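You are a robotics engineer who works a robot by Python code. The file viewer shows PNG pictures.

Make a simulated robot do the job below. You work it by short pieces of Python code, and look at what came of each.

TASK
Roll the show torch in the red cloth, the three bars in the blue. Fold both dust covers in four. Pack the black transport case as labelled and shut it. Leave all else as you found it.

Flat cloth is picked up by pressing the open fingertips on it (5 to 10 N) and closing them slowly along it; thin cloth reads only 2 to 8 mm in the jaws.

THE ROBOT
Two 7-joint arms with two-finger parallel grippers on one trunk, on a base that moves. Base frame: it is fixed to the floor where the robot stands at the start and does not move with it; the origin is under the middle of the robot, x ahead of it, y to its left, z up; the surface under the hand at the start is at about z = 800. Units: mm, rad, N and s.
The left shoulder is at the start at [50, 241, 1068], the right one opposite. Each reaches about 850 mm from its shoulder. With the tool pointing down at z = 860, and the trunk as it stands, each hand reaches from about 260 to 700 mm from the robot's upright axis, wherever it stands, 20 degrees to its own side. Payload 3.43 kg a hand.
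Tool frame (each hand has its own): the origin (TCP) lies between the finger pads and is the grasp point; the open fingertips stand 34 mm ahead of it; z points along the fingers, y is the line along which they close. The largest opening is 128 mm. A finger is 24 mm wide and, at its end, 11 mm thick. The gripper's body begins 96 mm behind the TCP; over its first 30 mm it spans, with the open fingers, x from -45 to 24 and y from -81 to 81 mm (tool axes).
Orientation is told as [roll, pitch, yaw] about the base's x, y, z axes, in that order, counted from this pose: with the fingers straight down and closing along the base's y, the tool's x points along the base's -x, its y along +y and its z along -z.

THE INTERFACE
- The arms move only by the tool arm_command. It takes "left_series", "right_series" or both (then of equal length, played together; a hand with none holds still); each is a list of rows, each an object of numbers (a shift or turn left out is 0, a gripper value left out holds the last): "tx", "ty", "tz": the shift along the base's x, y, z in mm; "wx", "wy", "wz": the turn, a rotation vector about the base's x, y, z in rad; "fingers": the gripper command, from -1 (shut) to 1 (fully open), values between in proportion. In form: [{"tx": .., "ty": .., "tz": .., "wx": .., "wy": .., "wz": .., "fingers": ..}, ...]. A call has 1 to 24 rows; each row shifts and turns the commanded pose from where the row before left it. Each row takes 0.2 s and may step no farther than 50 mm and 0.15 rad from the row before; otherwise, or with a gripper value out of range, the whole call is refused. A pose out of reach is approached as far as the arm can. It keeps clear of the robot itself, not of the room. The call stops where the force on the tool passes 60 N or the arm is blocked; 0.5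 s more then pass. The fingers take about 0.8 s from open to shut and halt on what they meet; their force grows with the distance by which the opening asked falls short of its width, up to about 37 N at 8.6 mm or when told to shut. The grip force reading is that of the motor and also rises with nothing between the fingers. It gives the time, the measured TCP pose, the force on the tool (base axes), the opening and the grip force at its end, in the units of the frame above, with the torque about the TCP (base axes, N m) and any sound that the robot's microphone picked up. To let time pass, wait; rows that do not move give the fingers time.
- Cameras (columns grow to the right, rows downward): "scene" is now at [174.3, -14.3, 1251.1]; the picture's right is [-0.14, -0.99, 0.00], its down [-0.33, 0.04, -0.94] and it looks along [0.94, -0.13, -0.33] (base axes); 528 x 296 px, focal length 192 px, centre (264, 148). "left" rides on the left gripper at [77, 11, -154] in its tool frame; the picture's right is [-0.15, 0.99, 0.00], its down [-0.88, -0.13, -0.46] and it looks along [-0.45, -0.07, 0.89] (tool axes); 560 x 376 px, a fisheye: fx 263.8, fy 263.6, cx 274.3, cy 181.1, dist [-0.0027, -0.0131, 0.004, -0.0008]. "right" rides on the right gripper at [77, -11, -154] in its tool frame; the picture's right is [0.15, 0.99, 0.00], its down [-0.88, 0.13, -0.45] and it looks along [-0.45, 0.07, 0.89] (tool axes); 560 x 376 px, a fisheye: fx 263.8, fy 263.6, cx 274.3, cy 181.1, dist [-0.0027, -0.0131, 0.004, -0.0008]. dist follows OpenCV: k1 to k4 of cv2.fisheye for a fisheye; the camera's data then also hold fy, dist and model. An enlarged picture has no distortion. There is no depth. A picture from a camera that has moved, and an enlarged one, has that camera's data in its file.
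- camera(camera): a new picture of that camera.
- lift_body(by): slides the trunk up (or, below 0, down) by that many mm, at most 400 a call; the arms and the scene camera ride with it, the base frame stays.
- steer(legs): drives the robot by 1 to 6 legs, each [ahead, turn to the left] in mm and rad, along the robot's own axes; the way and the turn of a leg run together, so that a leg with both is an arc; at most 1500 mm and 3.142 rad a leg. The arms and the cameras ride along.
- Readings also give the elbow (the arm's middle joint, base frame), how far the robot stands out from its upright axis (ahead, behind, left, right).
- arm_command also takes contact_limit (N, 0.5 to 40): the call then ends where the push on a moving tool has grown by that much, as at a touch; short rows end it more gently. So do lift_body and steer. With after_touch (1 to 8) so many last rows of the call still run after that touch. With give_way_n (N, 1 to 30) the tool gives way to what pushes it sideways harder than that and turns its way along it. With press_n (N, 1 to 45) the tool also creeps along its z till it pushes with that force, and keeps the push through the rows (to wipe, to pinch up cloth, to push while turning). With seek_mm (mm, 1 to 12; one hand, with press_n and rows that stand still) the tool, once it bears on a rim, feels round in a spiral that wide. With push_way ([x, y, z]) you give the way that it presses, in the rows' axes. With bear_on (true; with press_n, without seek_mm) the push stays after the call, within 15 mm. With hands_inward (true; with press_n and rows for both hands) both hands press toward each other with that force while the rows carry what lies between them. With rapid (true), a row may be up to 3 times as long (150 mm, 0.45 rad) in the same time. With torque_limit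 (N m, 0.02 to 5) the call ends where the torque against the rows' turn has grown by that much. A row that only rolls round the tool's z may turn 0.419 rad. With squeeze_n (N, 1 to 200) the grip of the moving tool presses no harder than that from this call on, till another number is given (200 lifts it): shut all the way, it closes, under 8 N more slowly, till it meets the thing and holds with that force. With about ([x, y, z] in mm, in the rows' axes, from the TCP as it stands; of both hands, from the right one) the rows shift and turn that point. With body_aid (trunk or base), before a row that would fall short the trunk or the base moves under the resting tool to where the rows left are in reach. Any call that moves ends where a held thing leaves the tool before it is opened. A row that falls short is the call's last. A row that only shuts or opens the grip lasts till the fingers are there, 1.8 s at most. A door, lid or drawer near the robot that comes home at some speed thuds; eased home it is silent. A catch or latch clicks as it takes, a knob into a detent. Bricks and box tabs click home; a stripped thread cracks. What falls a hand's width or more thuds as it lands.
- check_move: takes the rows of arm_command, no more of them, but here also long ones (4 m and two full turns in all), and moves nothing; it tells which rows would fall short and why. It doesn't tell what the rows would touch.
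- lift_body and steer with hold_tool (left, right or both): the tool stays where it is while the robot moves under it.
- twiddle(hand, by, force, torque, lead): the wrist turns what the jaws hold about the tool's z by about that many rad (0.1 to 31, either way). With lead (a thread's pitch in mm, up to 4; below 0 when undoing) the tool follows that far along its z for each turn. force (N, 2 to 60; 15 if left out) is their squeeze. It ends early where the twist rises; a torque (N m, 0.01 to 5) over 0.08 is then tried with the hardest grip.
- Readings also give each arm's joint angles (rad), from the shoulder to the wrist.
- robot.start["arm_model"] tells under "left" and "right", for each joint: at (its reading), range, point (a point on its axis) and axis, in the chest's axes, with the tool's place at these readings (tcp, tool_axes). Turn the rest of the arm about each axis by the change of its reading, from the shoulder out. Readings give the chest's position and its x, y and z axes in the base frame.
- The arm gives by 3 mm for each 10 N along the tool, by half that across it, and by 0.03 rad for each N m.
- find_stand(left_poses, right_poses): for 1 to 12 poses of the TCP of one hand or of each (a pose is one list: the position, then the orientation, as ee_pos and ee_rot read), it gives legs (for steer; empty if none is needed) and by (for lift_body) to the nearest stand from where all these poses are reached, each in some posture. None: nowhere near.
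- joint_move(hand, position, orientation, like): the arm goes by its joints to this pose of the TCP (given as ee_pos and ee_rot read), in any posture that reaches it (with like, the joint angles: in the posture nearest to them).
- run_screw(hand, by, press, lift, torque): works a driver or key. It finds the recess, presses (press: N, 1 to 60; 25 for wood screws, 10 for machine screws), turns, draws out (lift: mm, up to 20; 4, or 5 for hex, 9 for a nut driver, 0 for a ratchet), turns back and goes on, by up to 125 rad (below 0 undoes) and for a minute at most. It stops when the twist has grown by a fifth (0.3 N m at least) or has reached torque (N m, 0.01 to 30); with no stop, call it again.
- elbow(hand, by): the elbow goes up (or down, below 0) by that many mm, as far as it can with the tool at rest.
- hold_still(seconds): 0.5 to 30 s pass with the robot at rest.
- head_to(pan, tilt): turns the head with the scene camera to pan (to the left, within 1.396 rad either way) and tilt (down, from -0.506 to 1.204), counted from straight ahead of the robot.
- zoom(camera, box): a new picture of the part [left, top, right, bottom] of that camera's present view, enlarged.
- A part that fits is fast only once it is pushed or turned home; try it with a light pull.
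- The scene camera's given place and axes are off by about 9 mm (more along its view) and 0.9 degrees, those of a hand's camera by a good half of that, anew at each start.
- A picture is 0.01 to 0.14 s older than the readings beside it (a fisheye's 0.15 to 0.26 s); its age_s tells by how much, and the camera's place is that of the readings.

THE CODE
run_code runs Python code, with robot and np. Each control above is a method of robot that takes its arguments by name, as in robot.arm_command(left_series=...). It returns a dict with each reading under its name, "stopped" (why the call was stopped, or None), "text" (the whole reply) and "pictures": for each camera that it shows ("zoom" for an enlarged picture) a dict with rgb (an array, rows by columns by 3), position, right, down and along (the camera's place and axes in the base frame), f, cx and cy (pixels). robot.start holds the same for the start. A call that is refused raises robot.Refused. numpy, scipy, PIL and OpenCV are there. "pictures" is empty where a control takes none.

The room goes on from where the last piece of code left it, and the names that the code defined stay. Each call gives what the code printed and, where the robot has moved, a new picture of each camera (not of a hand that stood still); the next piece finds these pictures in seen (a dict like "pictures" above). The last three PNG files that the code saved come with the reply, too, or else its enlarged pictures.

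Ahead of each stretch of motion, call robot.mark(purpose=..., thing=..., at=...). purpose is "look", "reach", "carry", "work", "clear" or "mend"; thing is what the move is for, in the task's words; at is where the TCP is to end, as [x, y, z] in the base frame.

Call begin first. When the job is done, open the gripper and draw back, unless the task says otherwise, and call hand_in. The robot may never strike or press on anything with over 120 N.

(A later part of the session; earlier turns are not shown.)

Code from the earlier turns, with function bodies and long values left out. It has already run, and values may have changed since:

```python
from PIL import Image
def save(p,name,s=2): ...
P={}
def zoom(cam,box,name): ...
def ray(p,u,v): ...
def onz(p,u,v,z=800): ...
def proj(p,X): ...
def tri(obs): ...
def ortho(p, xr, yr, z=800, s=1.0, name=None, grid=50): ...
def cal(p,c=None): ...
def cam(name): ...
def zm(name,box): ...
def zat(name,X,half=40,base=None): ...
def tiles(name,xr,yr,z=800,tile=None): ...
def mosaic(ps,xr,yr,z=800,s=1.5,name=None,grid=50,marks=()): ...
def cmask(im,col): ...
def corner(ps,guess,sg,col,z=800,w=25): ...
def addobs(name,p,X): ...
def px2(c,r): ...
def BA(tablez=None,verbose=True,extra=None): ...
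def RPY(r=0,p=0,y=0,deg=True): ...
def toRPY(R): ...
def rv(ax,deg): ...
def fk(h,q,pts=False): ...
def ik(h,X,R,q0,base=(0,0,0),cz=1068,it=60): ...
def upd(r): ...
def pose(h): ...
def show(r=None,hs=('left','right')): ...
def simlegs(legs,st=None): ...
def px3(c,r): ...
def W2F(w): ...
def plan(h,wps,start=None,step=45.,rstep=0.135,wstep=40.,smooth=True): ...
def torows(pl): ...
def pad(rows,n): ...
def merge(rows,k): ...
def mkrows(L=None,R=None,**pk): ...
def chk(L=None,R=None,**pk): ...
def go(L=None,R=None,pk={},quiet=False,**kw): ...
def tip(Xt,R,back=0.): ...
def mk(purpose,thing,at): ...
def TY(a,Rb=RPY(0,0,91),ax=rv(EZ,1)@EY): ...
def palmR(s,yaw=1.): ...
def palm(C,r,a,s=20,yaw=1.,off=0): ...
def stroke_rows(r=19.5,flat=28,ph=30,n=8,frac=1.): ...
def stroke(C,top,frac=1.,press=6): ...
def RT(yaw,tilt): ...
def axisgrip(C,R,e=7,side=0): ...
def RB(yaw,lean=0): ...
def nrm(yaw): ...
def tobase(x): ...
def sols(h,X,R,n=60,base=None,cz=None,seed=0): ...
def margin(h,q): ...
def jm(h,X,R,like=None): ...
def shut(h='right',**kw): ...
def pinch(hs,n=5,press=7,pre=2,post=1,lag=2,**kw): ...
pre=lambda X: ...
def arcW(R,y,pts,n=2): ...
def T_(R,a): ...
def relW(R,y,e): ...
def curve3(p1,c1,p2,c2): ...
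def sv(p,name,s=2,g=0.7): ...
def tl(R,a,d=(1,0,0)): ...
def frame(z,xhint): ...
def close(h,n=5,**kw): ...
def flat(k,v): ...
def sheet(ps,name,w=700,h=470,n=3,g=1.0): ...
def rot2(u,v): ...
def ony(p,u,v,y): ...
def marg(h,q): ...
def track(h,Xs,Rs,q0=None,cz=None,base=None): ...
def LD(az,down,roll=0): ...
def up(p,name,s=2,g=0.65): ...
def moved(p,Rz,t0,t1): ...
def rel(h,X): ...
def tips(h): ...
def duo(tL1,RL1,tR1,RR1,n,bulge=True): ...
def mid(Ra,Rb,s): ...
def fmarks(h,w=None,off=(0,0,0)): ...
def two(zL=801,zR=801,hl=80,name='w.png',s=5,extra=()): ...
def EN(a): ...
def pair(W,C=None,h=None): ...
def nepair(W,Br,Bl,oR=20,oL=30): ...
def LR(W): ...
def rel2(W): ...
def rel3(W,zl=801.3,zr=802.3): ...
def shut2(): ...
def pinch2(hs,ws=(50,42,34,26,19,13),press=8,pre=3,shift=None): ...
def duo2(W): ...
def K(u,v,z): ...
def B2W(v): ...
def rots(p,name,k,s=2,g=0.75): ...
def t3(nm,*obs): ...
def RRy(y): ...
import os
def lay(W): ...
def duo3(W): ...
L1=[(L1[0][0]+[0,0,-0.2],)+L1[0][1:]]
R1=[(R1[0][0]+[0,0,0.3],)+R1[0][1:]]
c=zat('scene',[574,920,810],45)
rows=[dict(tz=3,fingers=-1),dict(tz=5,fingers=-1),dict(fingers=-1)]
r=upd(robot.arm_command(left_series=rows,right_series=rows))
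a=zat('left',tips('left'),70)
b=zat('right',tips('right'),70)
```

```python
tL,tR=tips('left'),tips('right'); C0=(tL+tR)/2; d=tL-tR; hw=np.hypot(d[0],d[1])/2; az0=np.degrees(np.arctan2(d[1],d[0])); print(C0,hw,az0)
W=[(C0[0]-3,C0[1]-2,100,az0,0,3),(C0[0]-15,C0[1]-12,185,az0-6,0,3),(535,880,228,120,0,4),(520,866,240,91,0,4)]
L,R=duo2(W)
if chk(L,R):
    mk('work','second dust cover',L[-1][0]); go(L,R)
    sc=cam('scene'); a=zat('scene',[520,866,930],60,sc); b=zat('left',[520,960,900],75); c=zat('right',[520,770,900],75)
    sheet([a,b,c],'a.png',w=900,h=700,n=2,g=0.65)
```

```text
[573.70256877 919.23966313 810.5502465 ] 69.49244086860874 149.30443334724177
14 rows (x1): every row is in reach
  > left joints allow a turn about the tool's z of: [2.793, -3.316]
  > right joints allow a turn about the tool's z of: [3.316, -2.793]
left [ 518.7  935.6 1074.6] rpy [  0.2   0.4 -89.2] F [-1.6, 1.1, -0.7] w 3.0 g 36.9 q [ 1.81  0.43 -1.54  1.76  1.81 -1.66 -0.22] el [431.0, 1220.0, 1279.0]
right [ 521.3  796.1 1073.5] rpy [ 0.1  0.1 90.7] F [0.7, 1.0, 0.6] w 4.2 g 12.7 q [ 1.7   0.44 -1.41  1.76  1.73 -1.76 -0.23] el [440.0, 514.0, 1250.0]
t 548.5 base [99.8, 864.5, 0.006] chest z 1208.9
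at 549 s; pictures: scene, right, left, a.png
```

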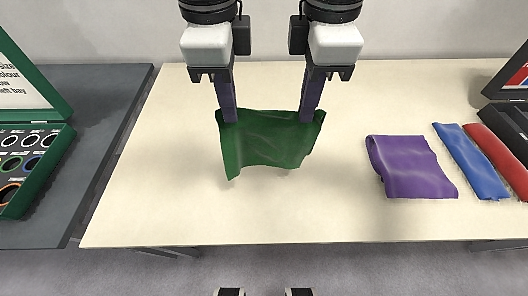

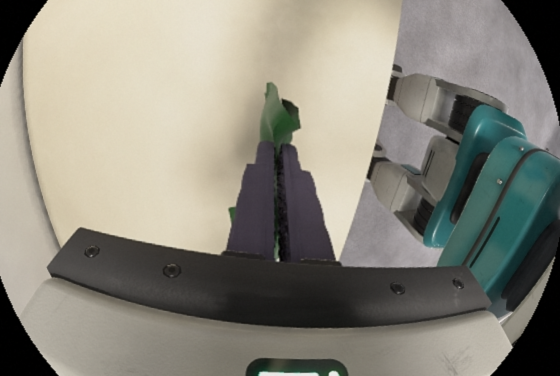

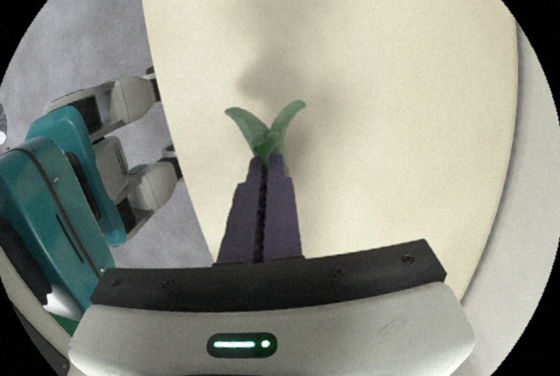

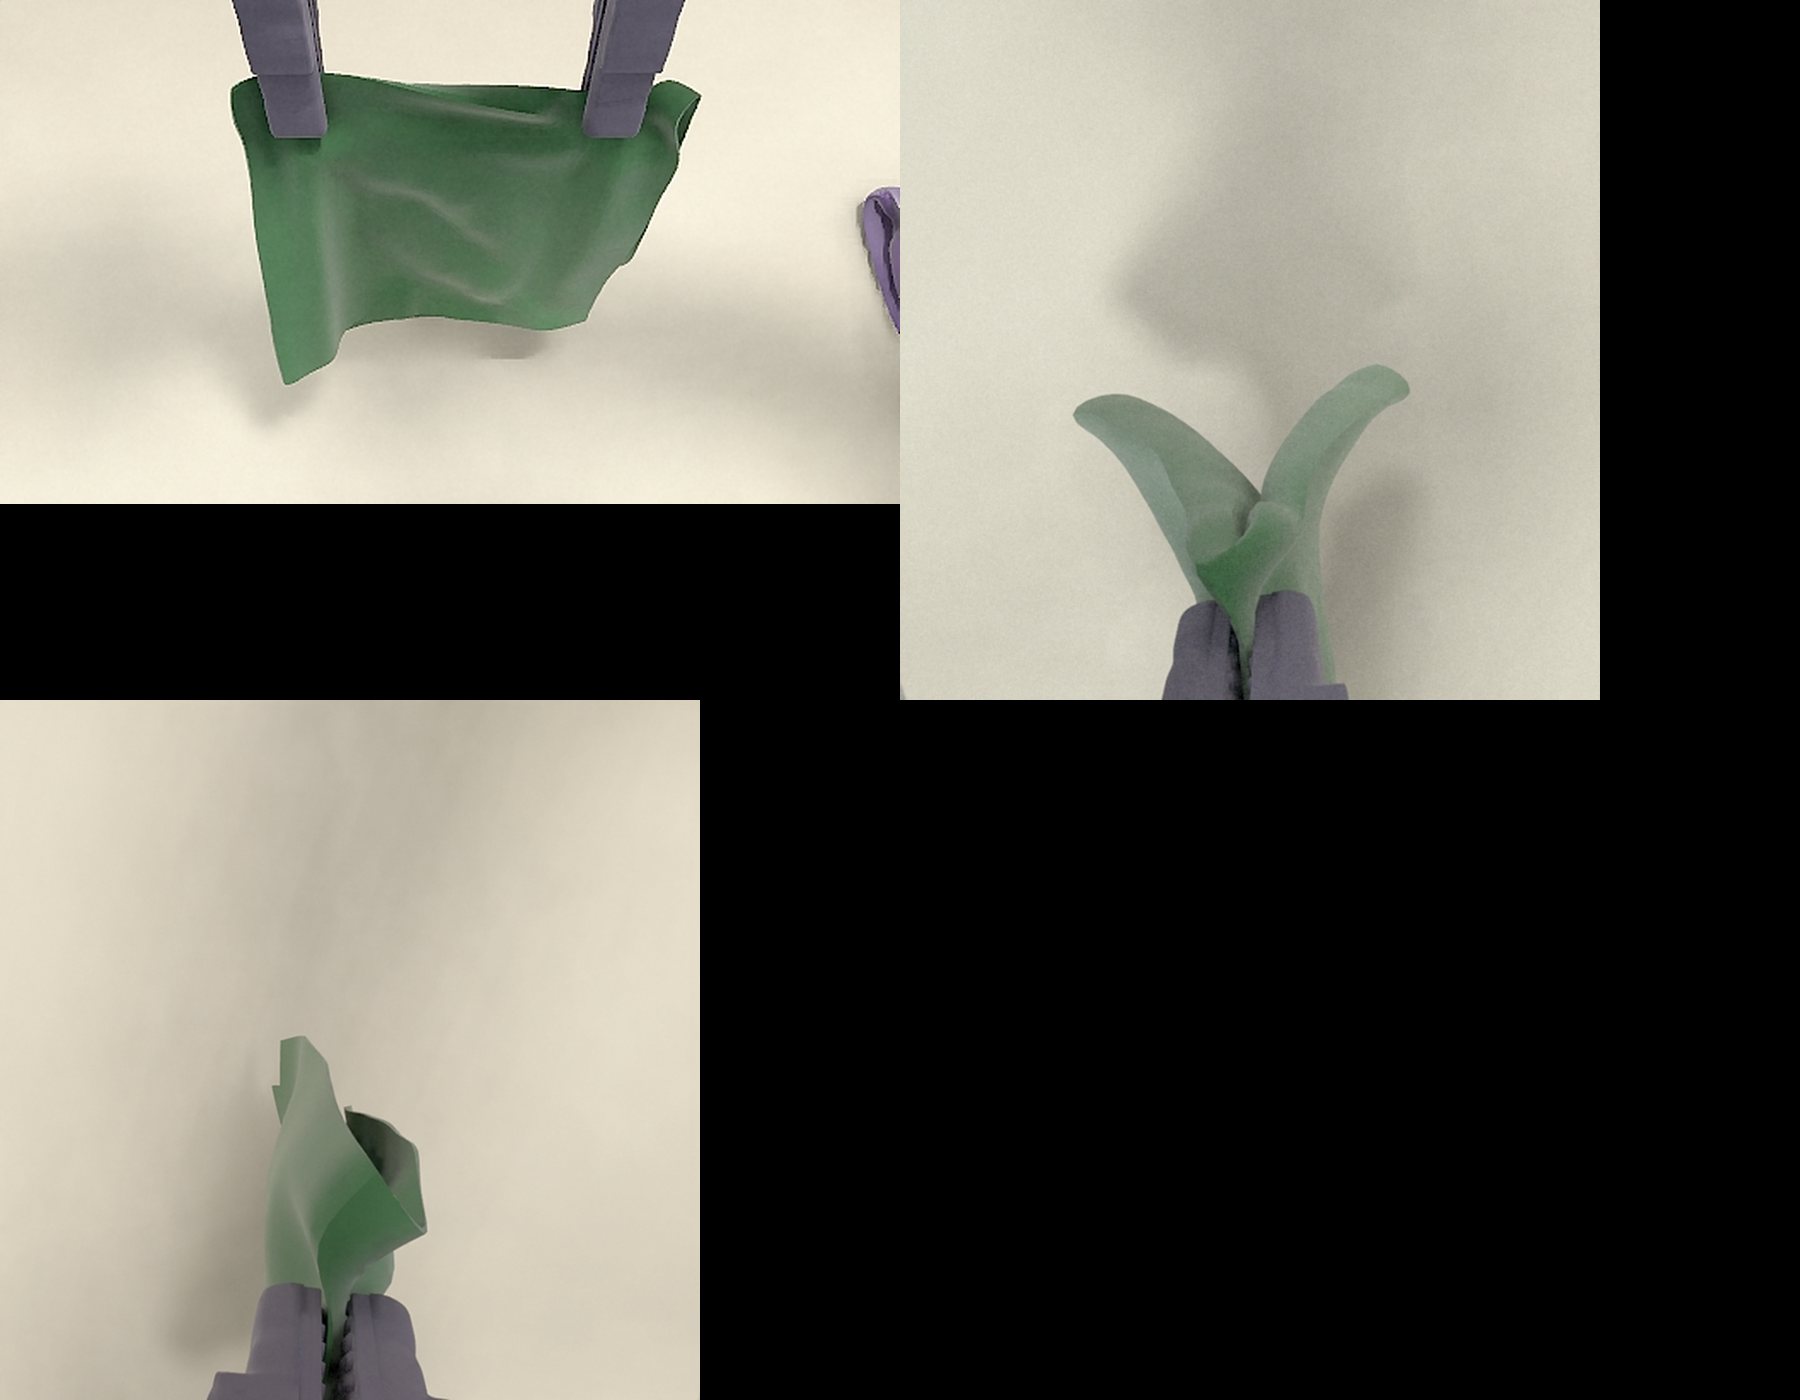

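```python
Cn=[(380,866,278,91,0,5)]
test=[(368,866,212,91,0,3),(450,866,200,91,0,3),(550,866,95,91,0,4),(590,866,48,91,3,2),(680,866,24,91,12,4)]
L,R=duo2(Cn); L_,R_=duo2(test)
legs=[[-250,-1.577],[1050,0]]; print(simlegs(legs))
if chk(L+L_,R+R_):
    mk('carry','second dust cover',[400,-165,1110])
    go(L,R,squeeze_n=200)
    r=upd(robot.steer(legs=legs)); show(r)
```

```text
[-59.89387323 -26.9416914   -1.571     ]
21 rows (x1): every row is in reach
  > left joints allow a turn about the tool's z of: [3.316, -3.491]
  > right joints allow a turn about the tool's z of: [3.665, -3.316]
left [ 378.5  935.9 1111.9] rpy [ -0.2  -0.2 -88.8] F [0.6, -0.4, 0.2] w 3.0 g 36.7 q [ 1.94  0.47 -1.4   2.17  2.04 -1.65  0.2 ] el [413.0, 1234.0, 1314.0]
right [ 381.6  796.4 1112.3] rpy [-0.1  0.1 91. ] F [-0.4, 0.3, 1.9] w 4.2 g 12.6 q [ 1.82  0.46 -1.28  2.18  1.99 -1.76  0.21] el [430.0, 507.0, 1284.0]
t 551.6 base [99.8, 864.5, 0.006] chest z 1208.1
  > cut short: leg 1
left [   7.5 -296.5 1111.4] rpy [  -0.2   -0.2 -179. ] F [0.5, -0.3, 0.5] w 3.0 g 37.0 q [ 1.94  0.47 -1.4   2.17  2.04 -1.65  0.19] el [305.0, -330.0, 1314.0]
right [-131.8 -299.6 1111.9] rpy [0.  0.1 1.2] F [0.5, 0.7, -0.2] w 4.2 g 12.9 q [ 1.82  0.46 -1.28  2.18  1.99 -1.76  0.21] el [-421.0, -349.0, 1283.0]
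t 561.1 base [-63.8, -16.4, -1.556] chest z 1208.2
at 561 s; pictures: scene, right, left
```

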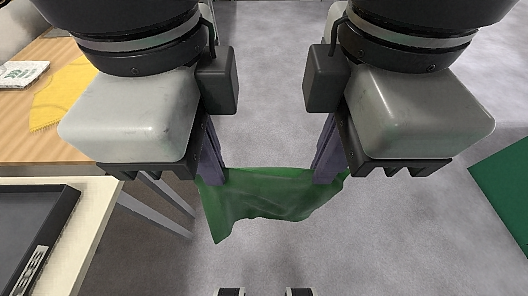

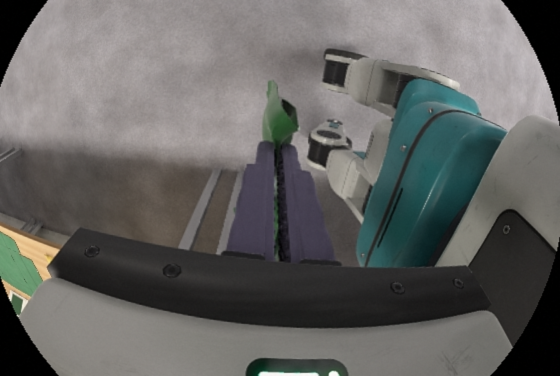

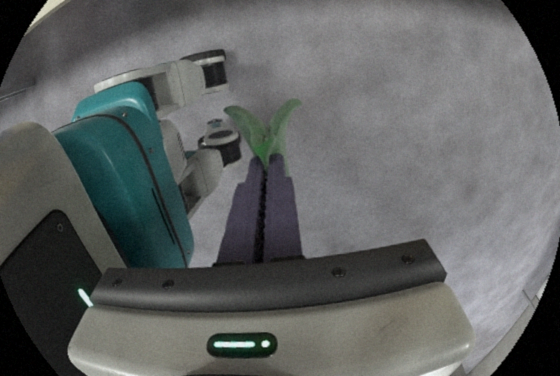

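```python
legs=[[294,1.586]]; print(simlegs(legs))
r=upd(robot.steer(legs=legs)); show(r)
ps=tiles('scene',(340,900),(-480,200),z=840)
mosaic(ps,(340,900),(-480,200),z=857,s=1.8,name='b.png')
```

```text
[ 1.27112040e+02 -1.98945869e+02  3.00000000e-02]
  > cut short: leg 1
left [ 402.  -122.7 1111.1] rpy [ -0.2  -0.2 -87.3] F [-0.9, 0.8, -0.4] w 3.0 g 36.7 q [ 1.94  0.47 -1.4   2.18  2.04 -1.65  0.19] el [428.0, 176.0, 1313.0]
right [ 408.8 -262.1 1111.6] rpy [ 0.   0.1 92.6] F [-0.5, 1.2, 1.4] w 3.8 g 12.0 q [ 1.82  0.46 -1.28  2.18  1.99 -1.76  0.21] el [466.0, -550.0, 1283.0]
t 566.0 base [123.1, -200.5, 0.037] chest z 1208.1
at 567 s; pictures: scene, right, left, b.png
```

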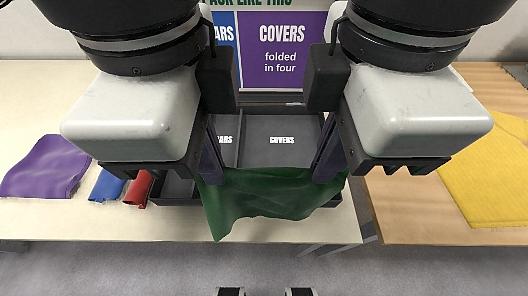

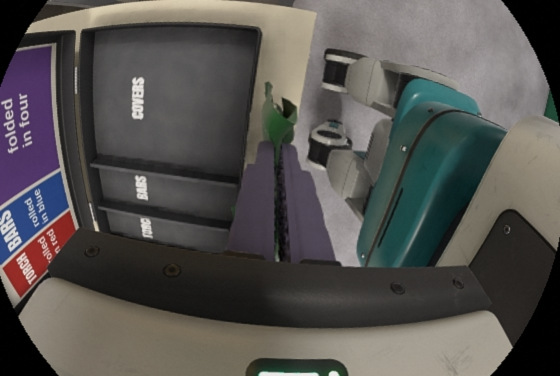

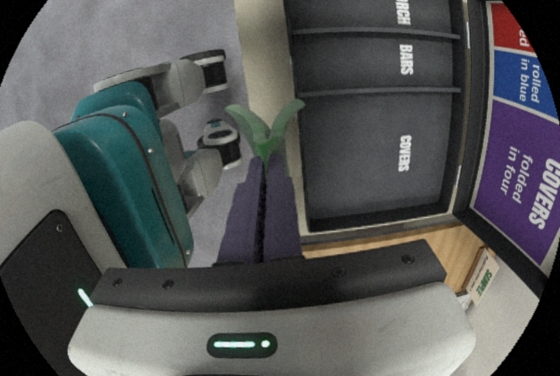

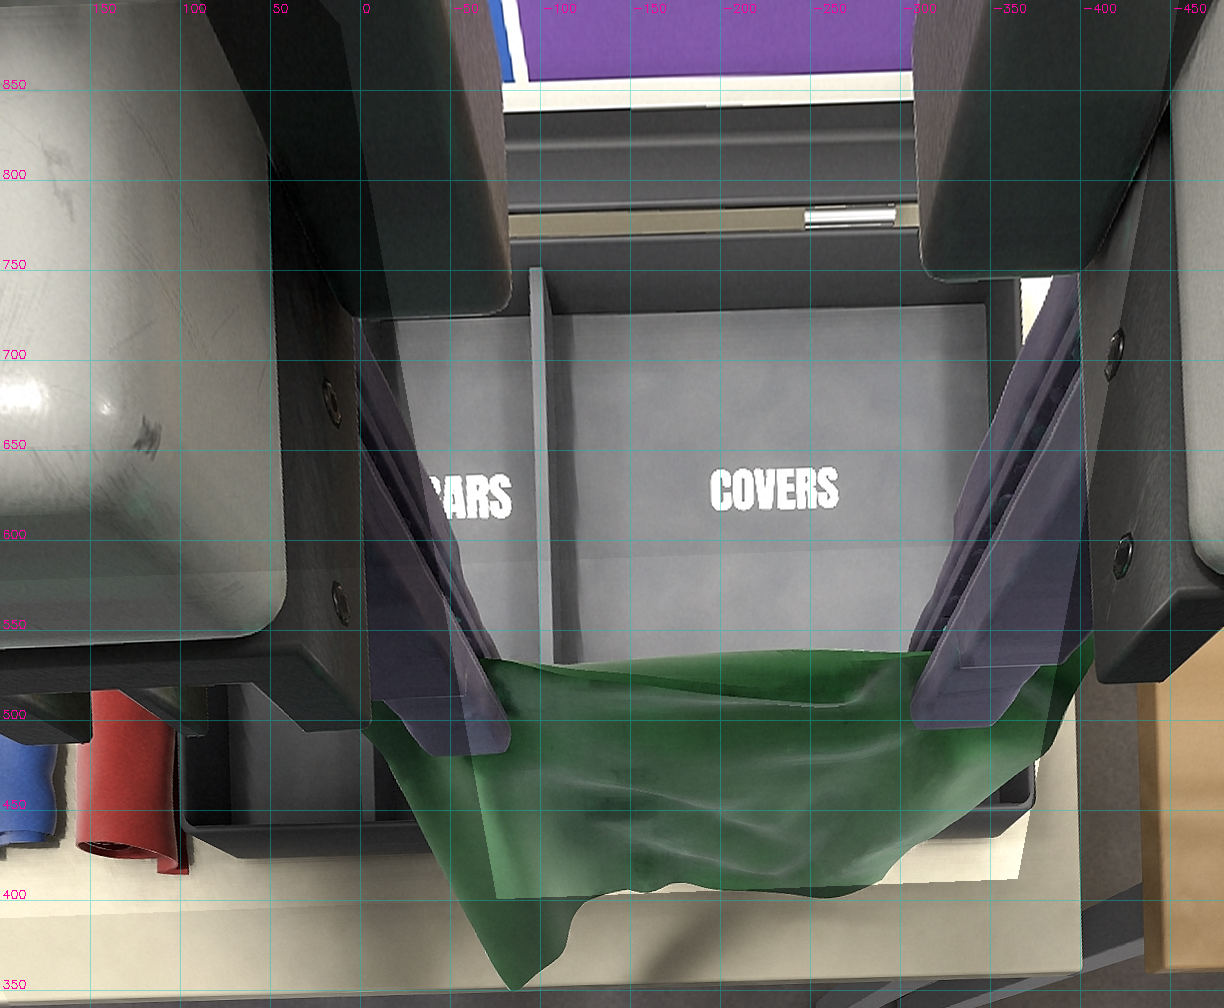

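```python
mosaic(tiles('left',(380,860),(-420,130),z=857),(380,860),(-420,130),z=857,s=1.7,name='a.png')
mosaic(tiles('right',(380,860),(-420,130),z=857),(380,860),(-420,130),z=857,s=1.7,name='b.png')
a_,b_=Image.open('a.png'),Image.open('b.png'); W_=Image.new('RGB',(a_.width+b_.width,a_.height)); W_.paste(a_,(0,0)); W_.paste(b_,(a_.width,0))
Image.fromarray((255*(np.asarray(W_)/255.)**0.6).astype(np.uint8)).save('a.png'); os.remove('b.png')
pl=cam('left'); pr=cam('right'); sheet([pl,pr],'c.png',w=1120,h=752,n=1,g=0.6)
print(P.keys() if isinstance(P,dict) else type(P))
```

```text
dict_keys(['s0', 'a', 'z1', 'z2', 'z3', 'b', 'z4', 'z5', 'z6', 'c1', 'c2', 'c3', 'd', 'heap_scene', 'heap_right', 'heap_left', 'h2', 'h3', 'h4', 'g0', 'g1', 'g2', 'g3', 'g4', 'h1', 'k0', 'k1', 'i0', 'i1', 'i2', 'i3', 'i4', 'j1', 'j2', 'j3', 'j4', 'j5', 'j6', 'j7', 'j8', 'j9', 'm0', 'm1', 'm2', 'n0', 'n1', 'o0', 'o1', 'p0', 'q0', 'q1', 'q2', 'r0', 'r1', 'r2', 'r3', 'k5', 'k6', 'k7', 'g5', 'u0', 'u1', 'u2', 'k8', 'u3', 'u4', 'u5', 'u6', 'x0', 'x1', 'x2', 'x3', 'x4'])
at 567 s; pictures: a.png, c.png
```

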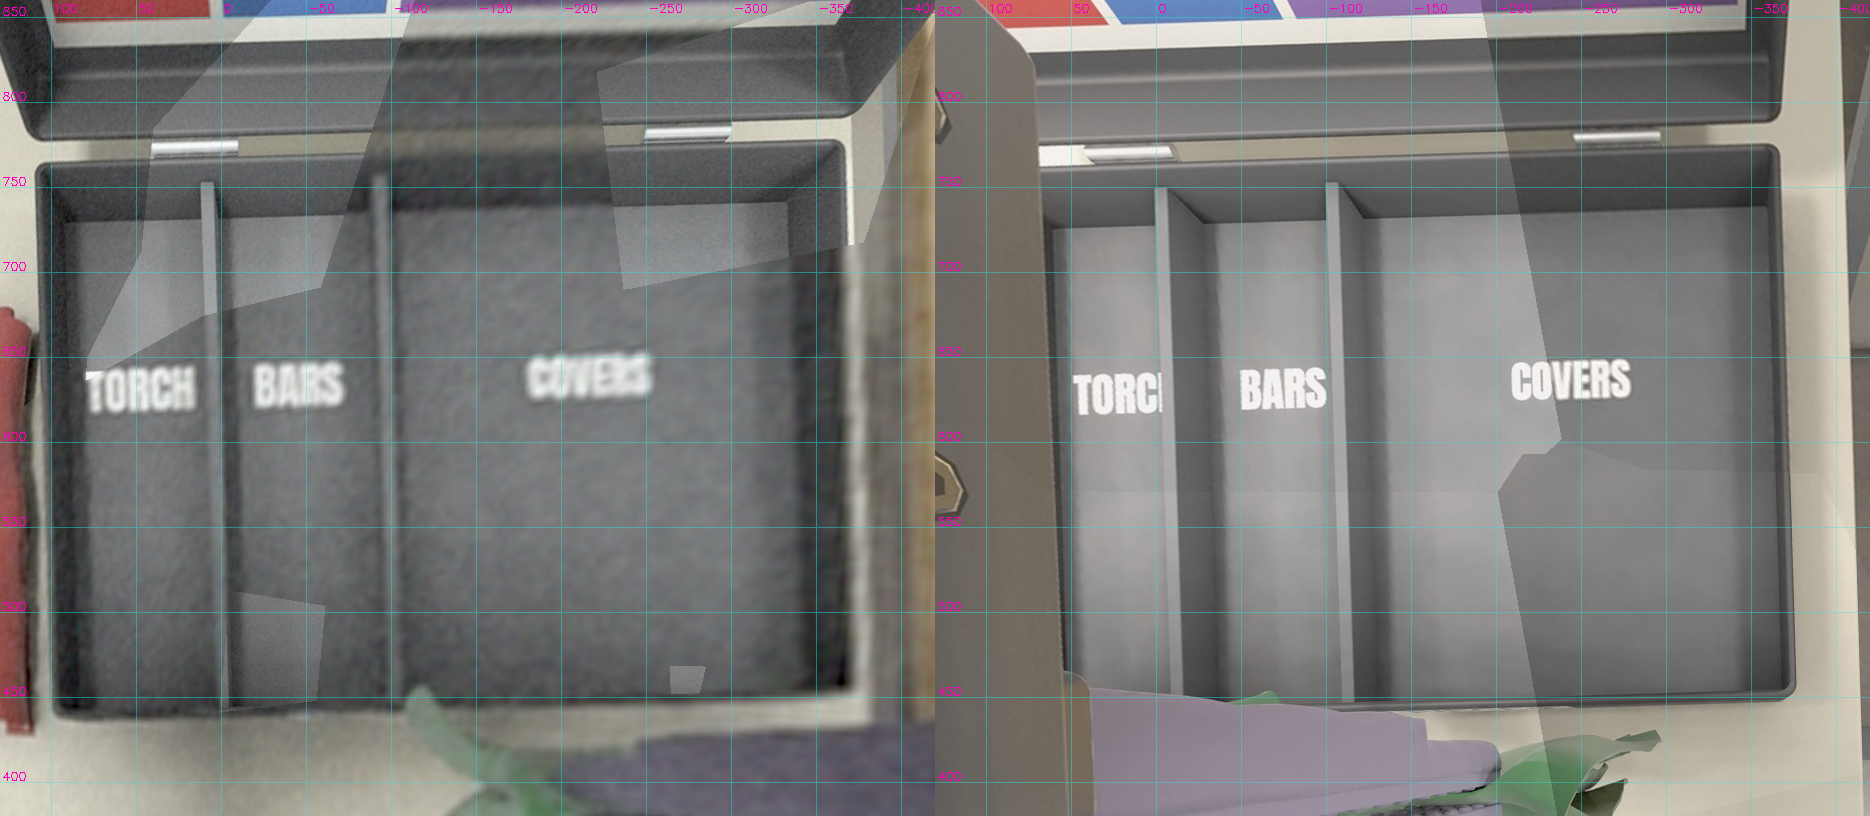

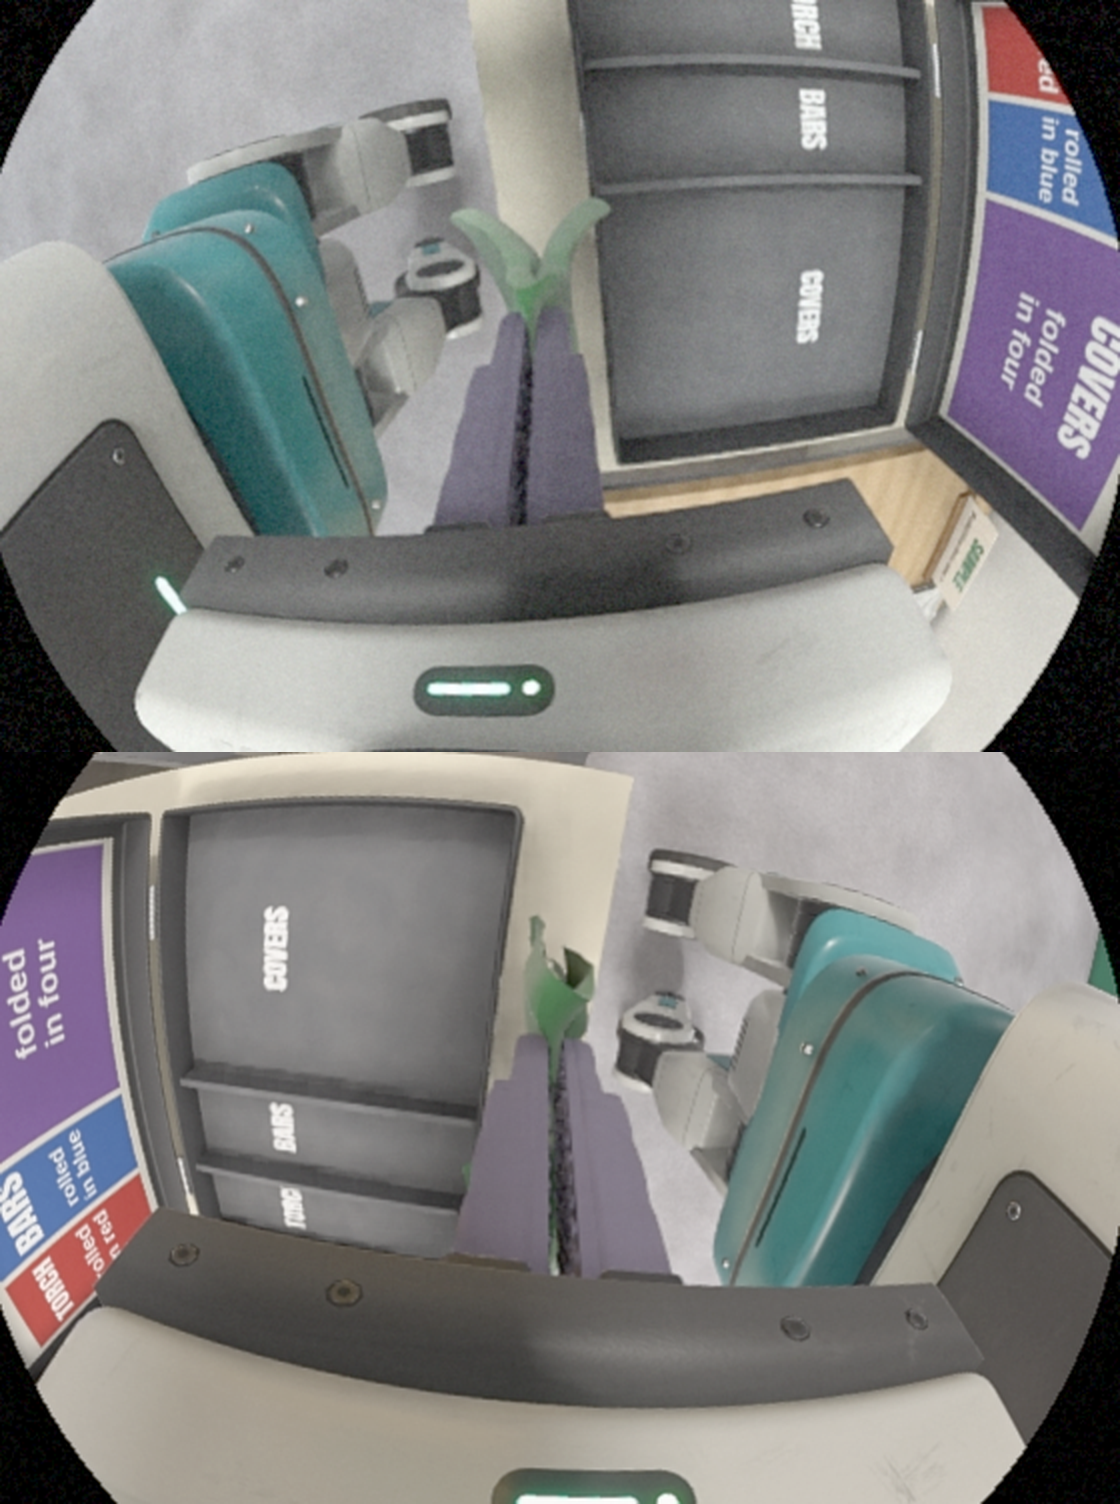

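```python
cl,cr=cal(pl),cal(pr)
p1=tri([(cl,940/2,417/2),(cr,112/2,(838-752)/2)]); p2=tri([(cl,985/2,198/2),(cr,118/2,(1097-752)/2)]); print(p1,p2)
def ony(p,u,v,y):
    o,d=ray(p,u,v); return o+d*(y-o[1])/d[1]
print(ony(cl,1082/2,530/2,p1[0][1]+5), ony(cl,946/2,412/2,p1[0][1]+5))
for k in ('s0','a','b'): print(k,P[k]['rgb'].shape,np.round(P[k]['position']))
sv(P['s0'],'a.png',s=3)
```

```text
(array([ 821.13076839, -345.26427098,  881.25836827]), [2.2, 2.2]) (array([809.42469955, -97.45131258, 898.68518006]), [0.8, 0.8])
[ 870.46067745 -340.26427098 1099.92701936] [ 831.07218076 -340.26427098  882.23269075]
Traceback (most recent call last):
  File "code197", line 6, in <module>
    for k in ('s0','a','b'): print(k,P[k]['rgb'].shape,np.round(P[k]['position']))
                                     ~~~~^^^^^^^
KeyError: 'rgb'
at 567 s; pictures: none, as the robot has not moved
```

```python
W1=[(380,-232,255,91.5,0,2),(376,-238,190,91.5,0,2),(440,-237,183,91.5,0,3),(520,-235,138,91.5,0,3)]
W2=[(585,-233,80,91.5,2,3),(632,-232,44,91.5,4,2),(700,-230,26,91.5,6,3)]
L,R=duo2(W1); L2,R2=duo2(W2)
if chk(L+L2,R+R2):
    mk('carry','second dust cover',L2[-1][0]); go(L,R)
    sc=cam('scene'); a=zat('scene',[470,-235,880],60,sc); b=zat('left',[470,-140,880],80); c=zat('right',[470,-330,880],80)
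    sheet([a,b,c],'a.png',w=900,h=700,n=2,g=0.6)
```

```text
18 rows (x1): every row is in reach
  > left joints allow a turn about the tool's z of: [2.793, -3.142]
  > right joints allow a turn about the tool's z of: [3.142, -2.793]
left [ 518.2 -165.1  971.5] rpy [  0.1  -0.1 -88.4] F [-2.0, 0.0, 0.3] w 3.0 g 37.2 q [ 1.68  0.31 -1.69  1.82  1.65 -1.46 -0.09] el [465.0, 129.0, 1239.0]
right [ 521.6 -304.6  971.5] rpy [ 0.   0.  91.8] F [-2.2, 1.7, 0.4] w 3.8 g 12.2 q [ 1.51  0.63 -1.51  2.    1.54 -1.61 -0.2 ] el [453.0, -597.0, 1196.0]
t 569.1 base [123.2, -200.5, 0.037] chest z 1209.4
at 569 s; pictures: scene, right, left, a.png
```

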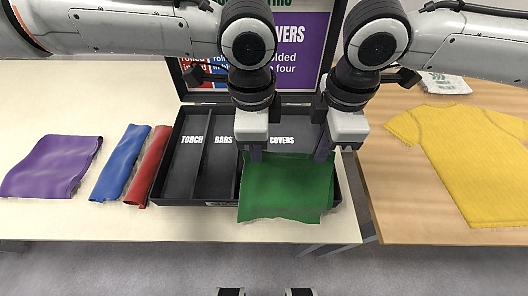

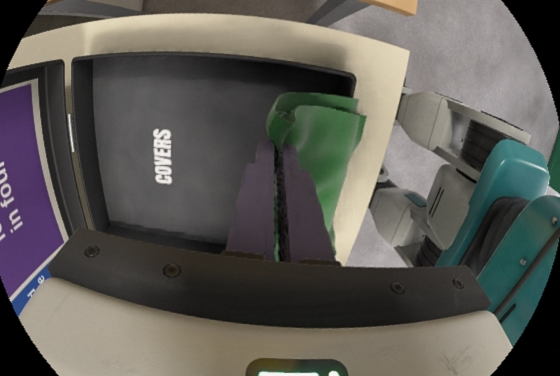

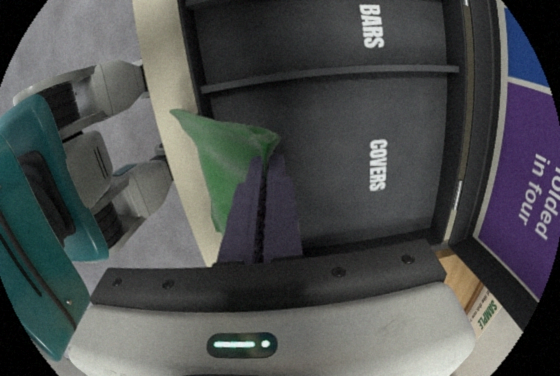

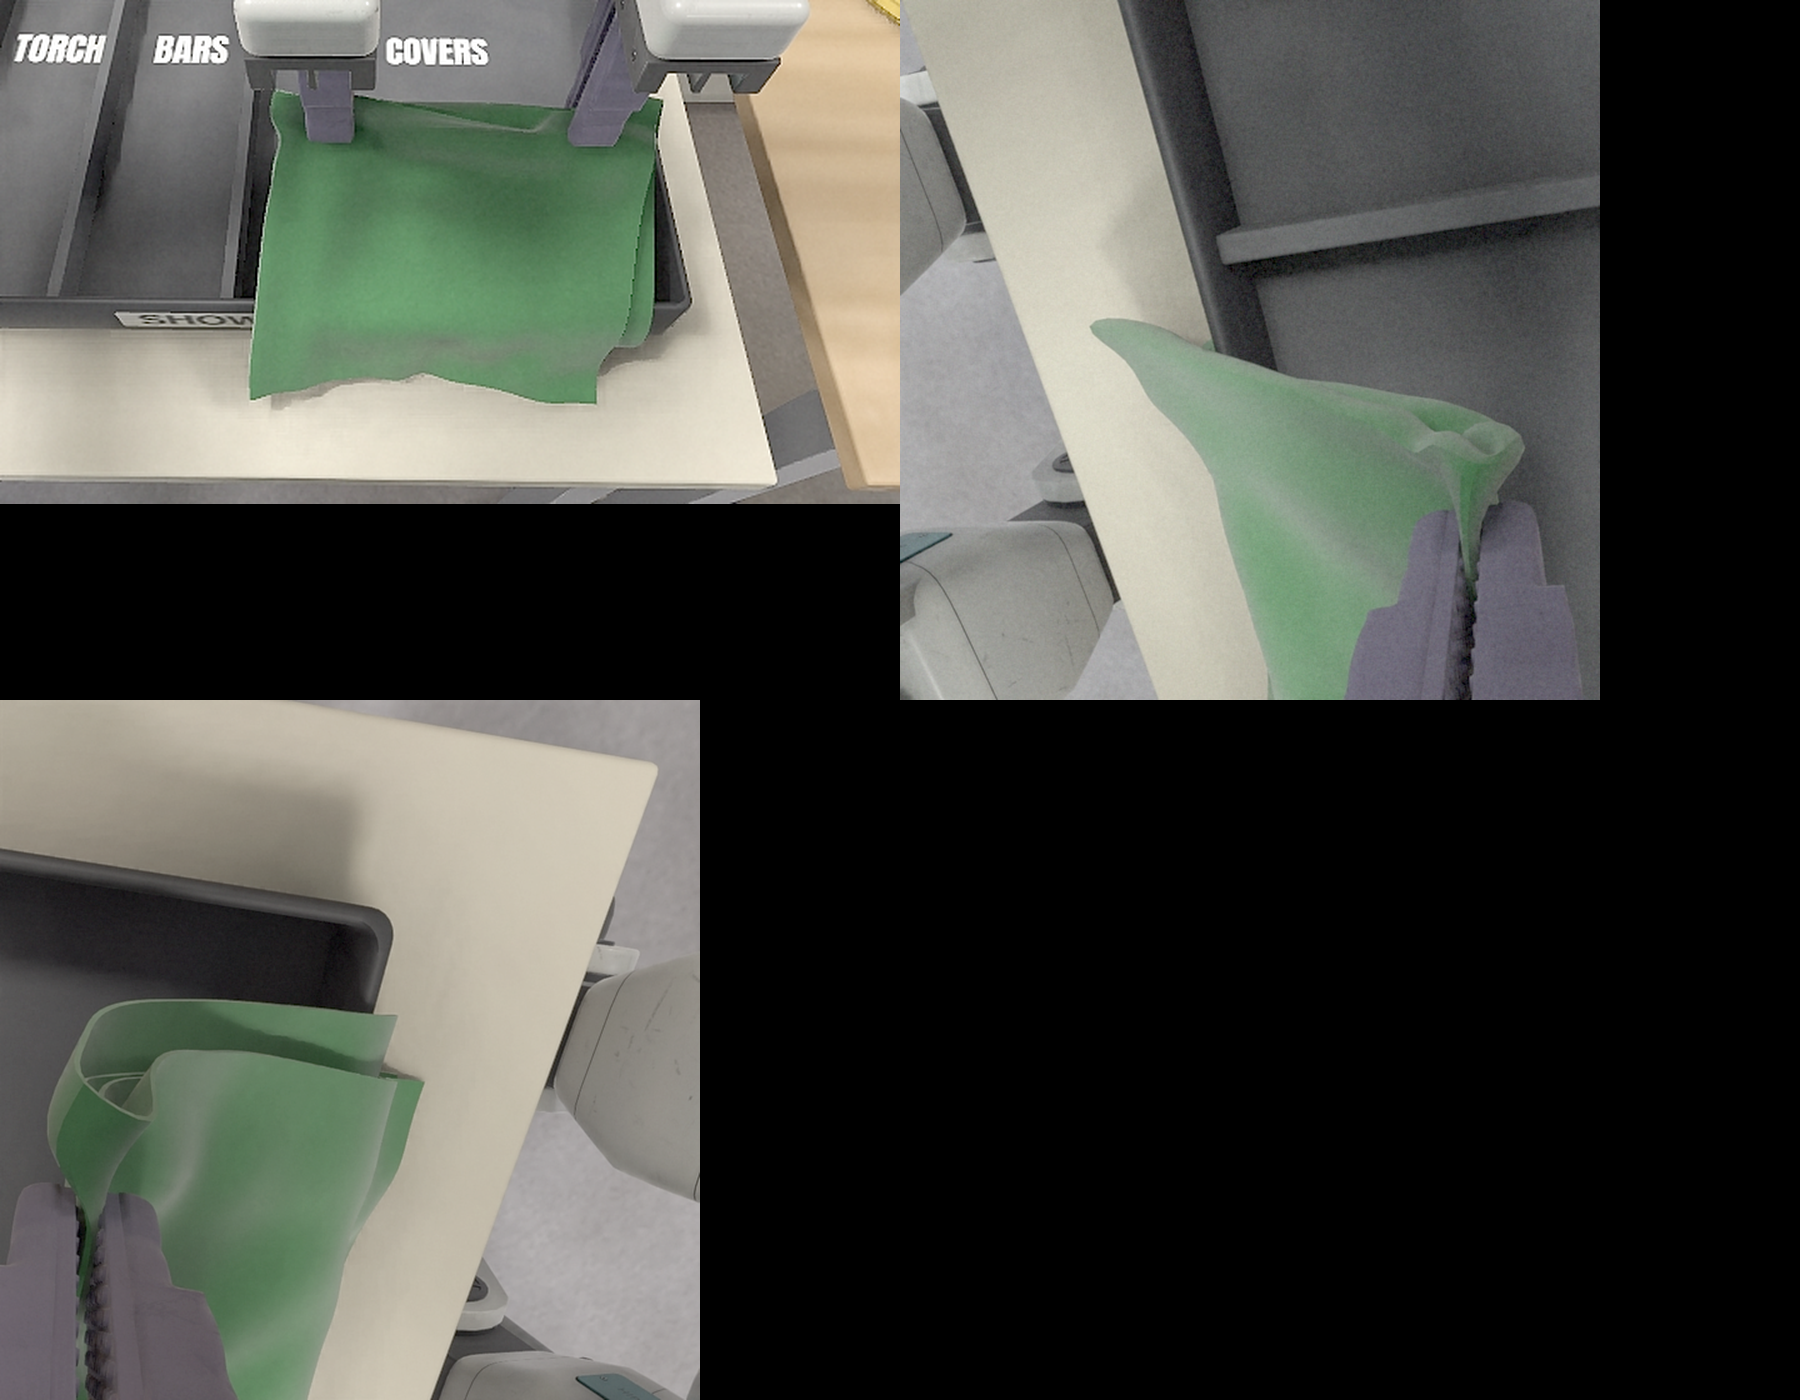

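```python
L2,R2=duo2(W2); go(L2,R2)
sc=cam('scene'); a=zat('scene',[610,-235,820],55,sc); b=zat('left',[620,-140,820],100); c=zat('right',[620,-330,820],100)
sheet([a,b,c],'a.png',w=900,h=700,n=2,g=0.6)
```

```text
> left joints allow a turn about the tool's z of: [2.269, -3.665]
  > right joints allow a turn about the tool's z of: [3.665, -2.269]
left [ 694.6 -161.3  861. ] rpy [  6.    0.4 -88.4] F [-1.9, 0.6, 1.5] w 3.0 g 37.1 q [ 1.46  0.06 -1.79  0.99  1.51 -1.26 -0.61] el [476.0, 53.0, 1170.0]
right [ 696.8 -299.4  863.2] rpy [-5.8 -0.2 91.1] F [-6.6, 0.1, 7.2] w 4.2 g 37.5 q [ 1.36  0.38 -1.6   1.24  1.34 -1.35 -0.66] el [478.0, -524.0, 1148.0]
t 572.1 base [123.2, -200.5, 0.037] chest z 1209.0
at 572 s; pictures: scene, right, left, a.png
```

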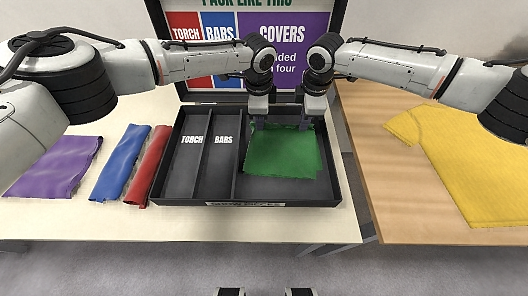

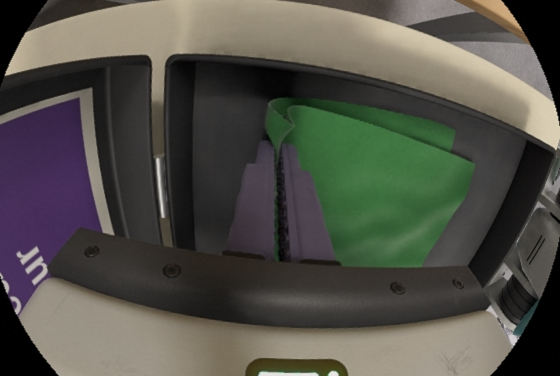

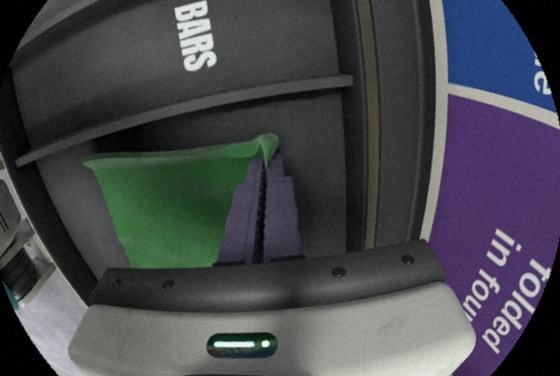

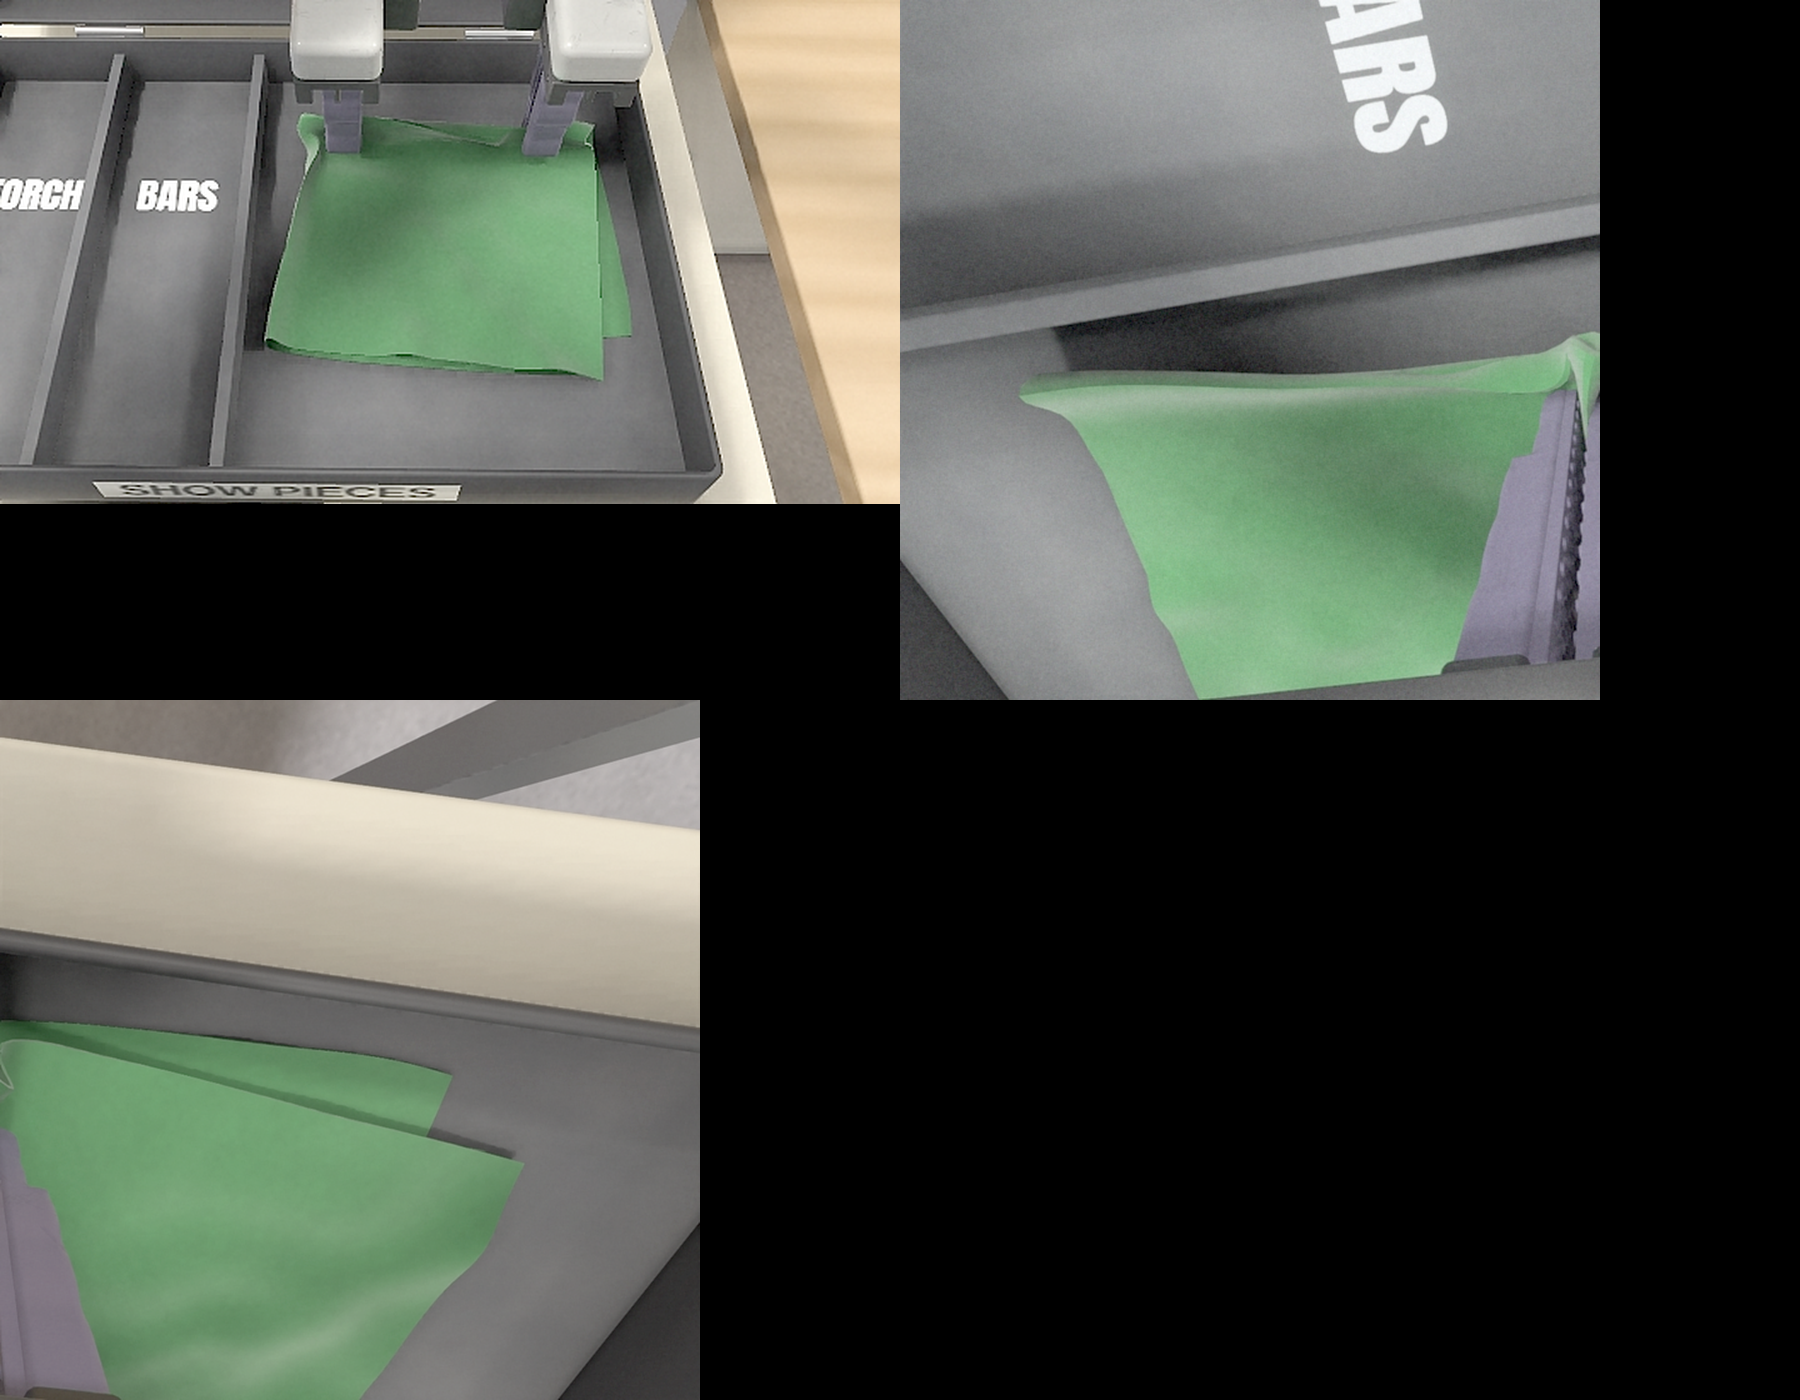

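```python
W3=[(705,-230,30,91.5,6,1,24),(718,-230,33,91.5,6,2,46),(716,-230,72,91.5,6,2,46),(640,-222,160,91,3,3,60)]
L,R=duo2(W3)
if chk(L,R):
    mk('clear','second dust cover',L[-1][0]); go(L,R)
    mosaic(tiles('scene',(420,800),(-400,-80),z=818),(420,800),(-400,-80),z=818,s=2.4,name='b.png')
    b=zat('left',[660,-140,820],80); c=zat('right',[660,-330,820],80)
    sheet([b,c],'a.png',w=900,h=900,n=2,g=0.6)
```

```text
8 rows (x1): every row is in reach
  > left joints allow a turn about the tool's z of: [2.443, -3.491]
  > right joints allow a turn about the tool's z of: [3.491, -2.443]
left [ 636.4 -151.7  993.7] rpy [  3.   -0.2 -89. ] F [-0.3, 0.6, -0.2] w 59.7 g 0.1 q [ 1.7   0.23 -1.69  1.38  1.66 -1.48 -0.45] el [470.0, 106.0, 1245.0]
right [ 641.1 -292.   990.8] rpy [-3.3 -0.1 91.3] F [0.1, -0.3, 1.7] w 60.0 g 0.1 q [ 1.56  0.47 -1.5   1.54  1.51 -1.61 -0.49] el [475.0, -551.0, 1206.0]
t 574.9 base [123.2, -200.5, 0.037] chest z 1208.7
at 575 s; pictures: scene, right, left, b.png, a.png
```

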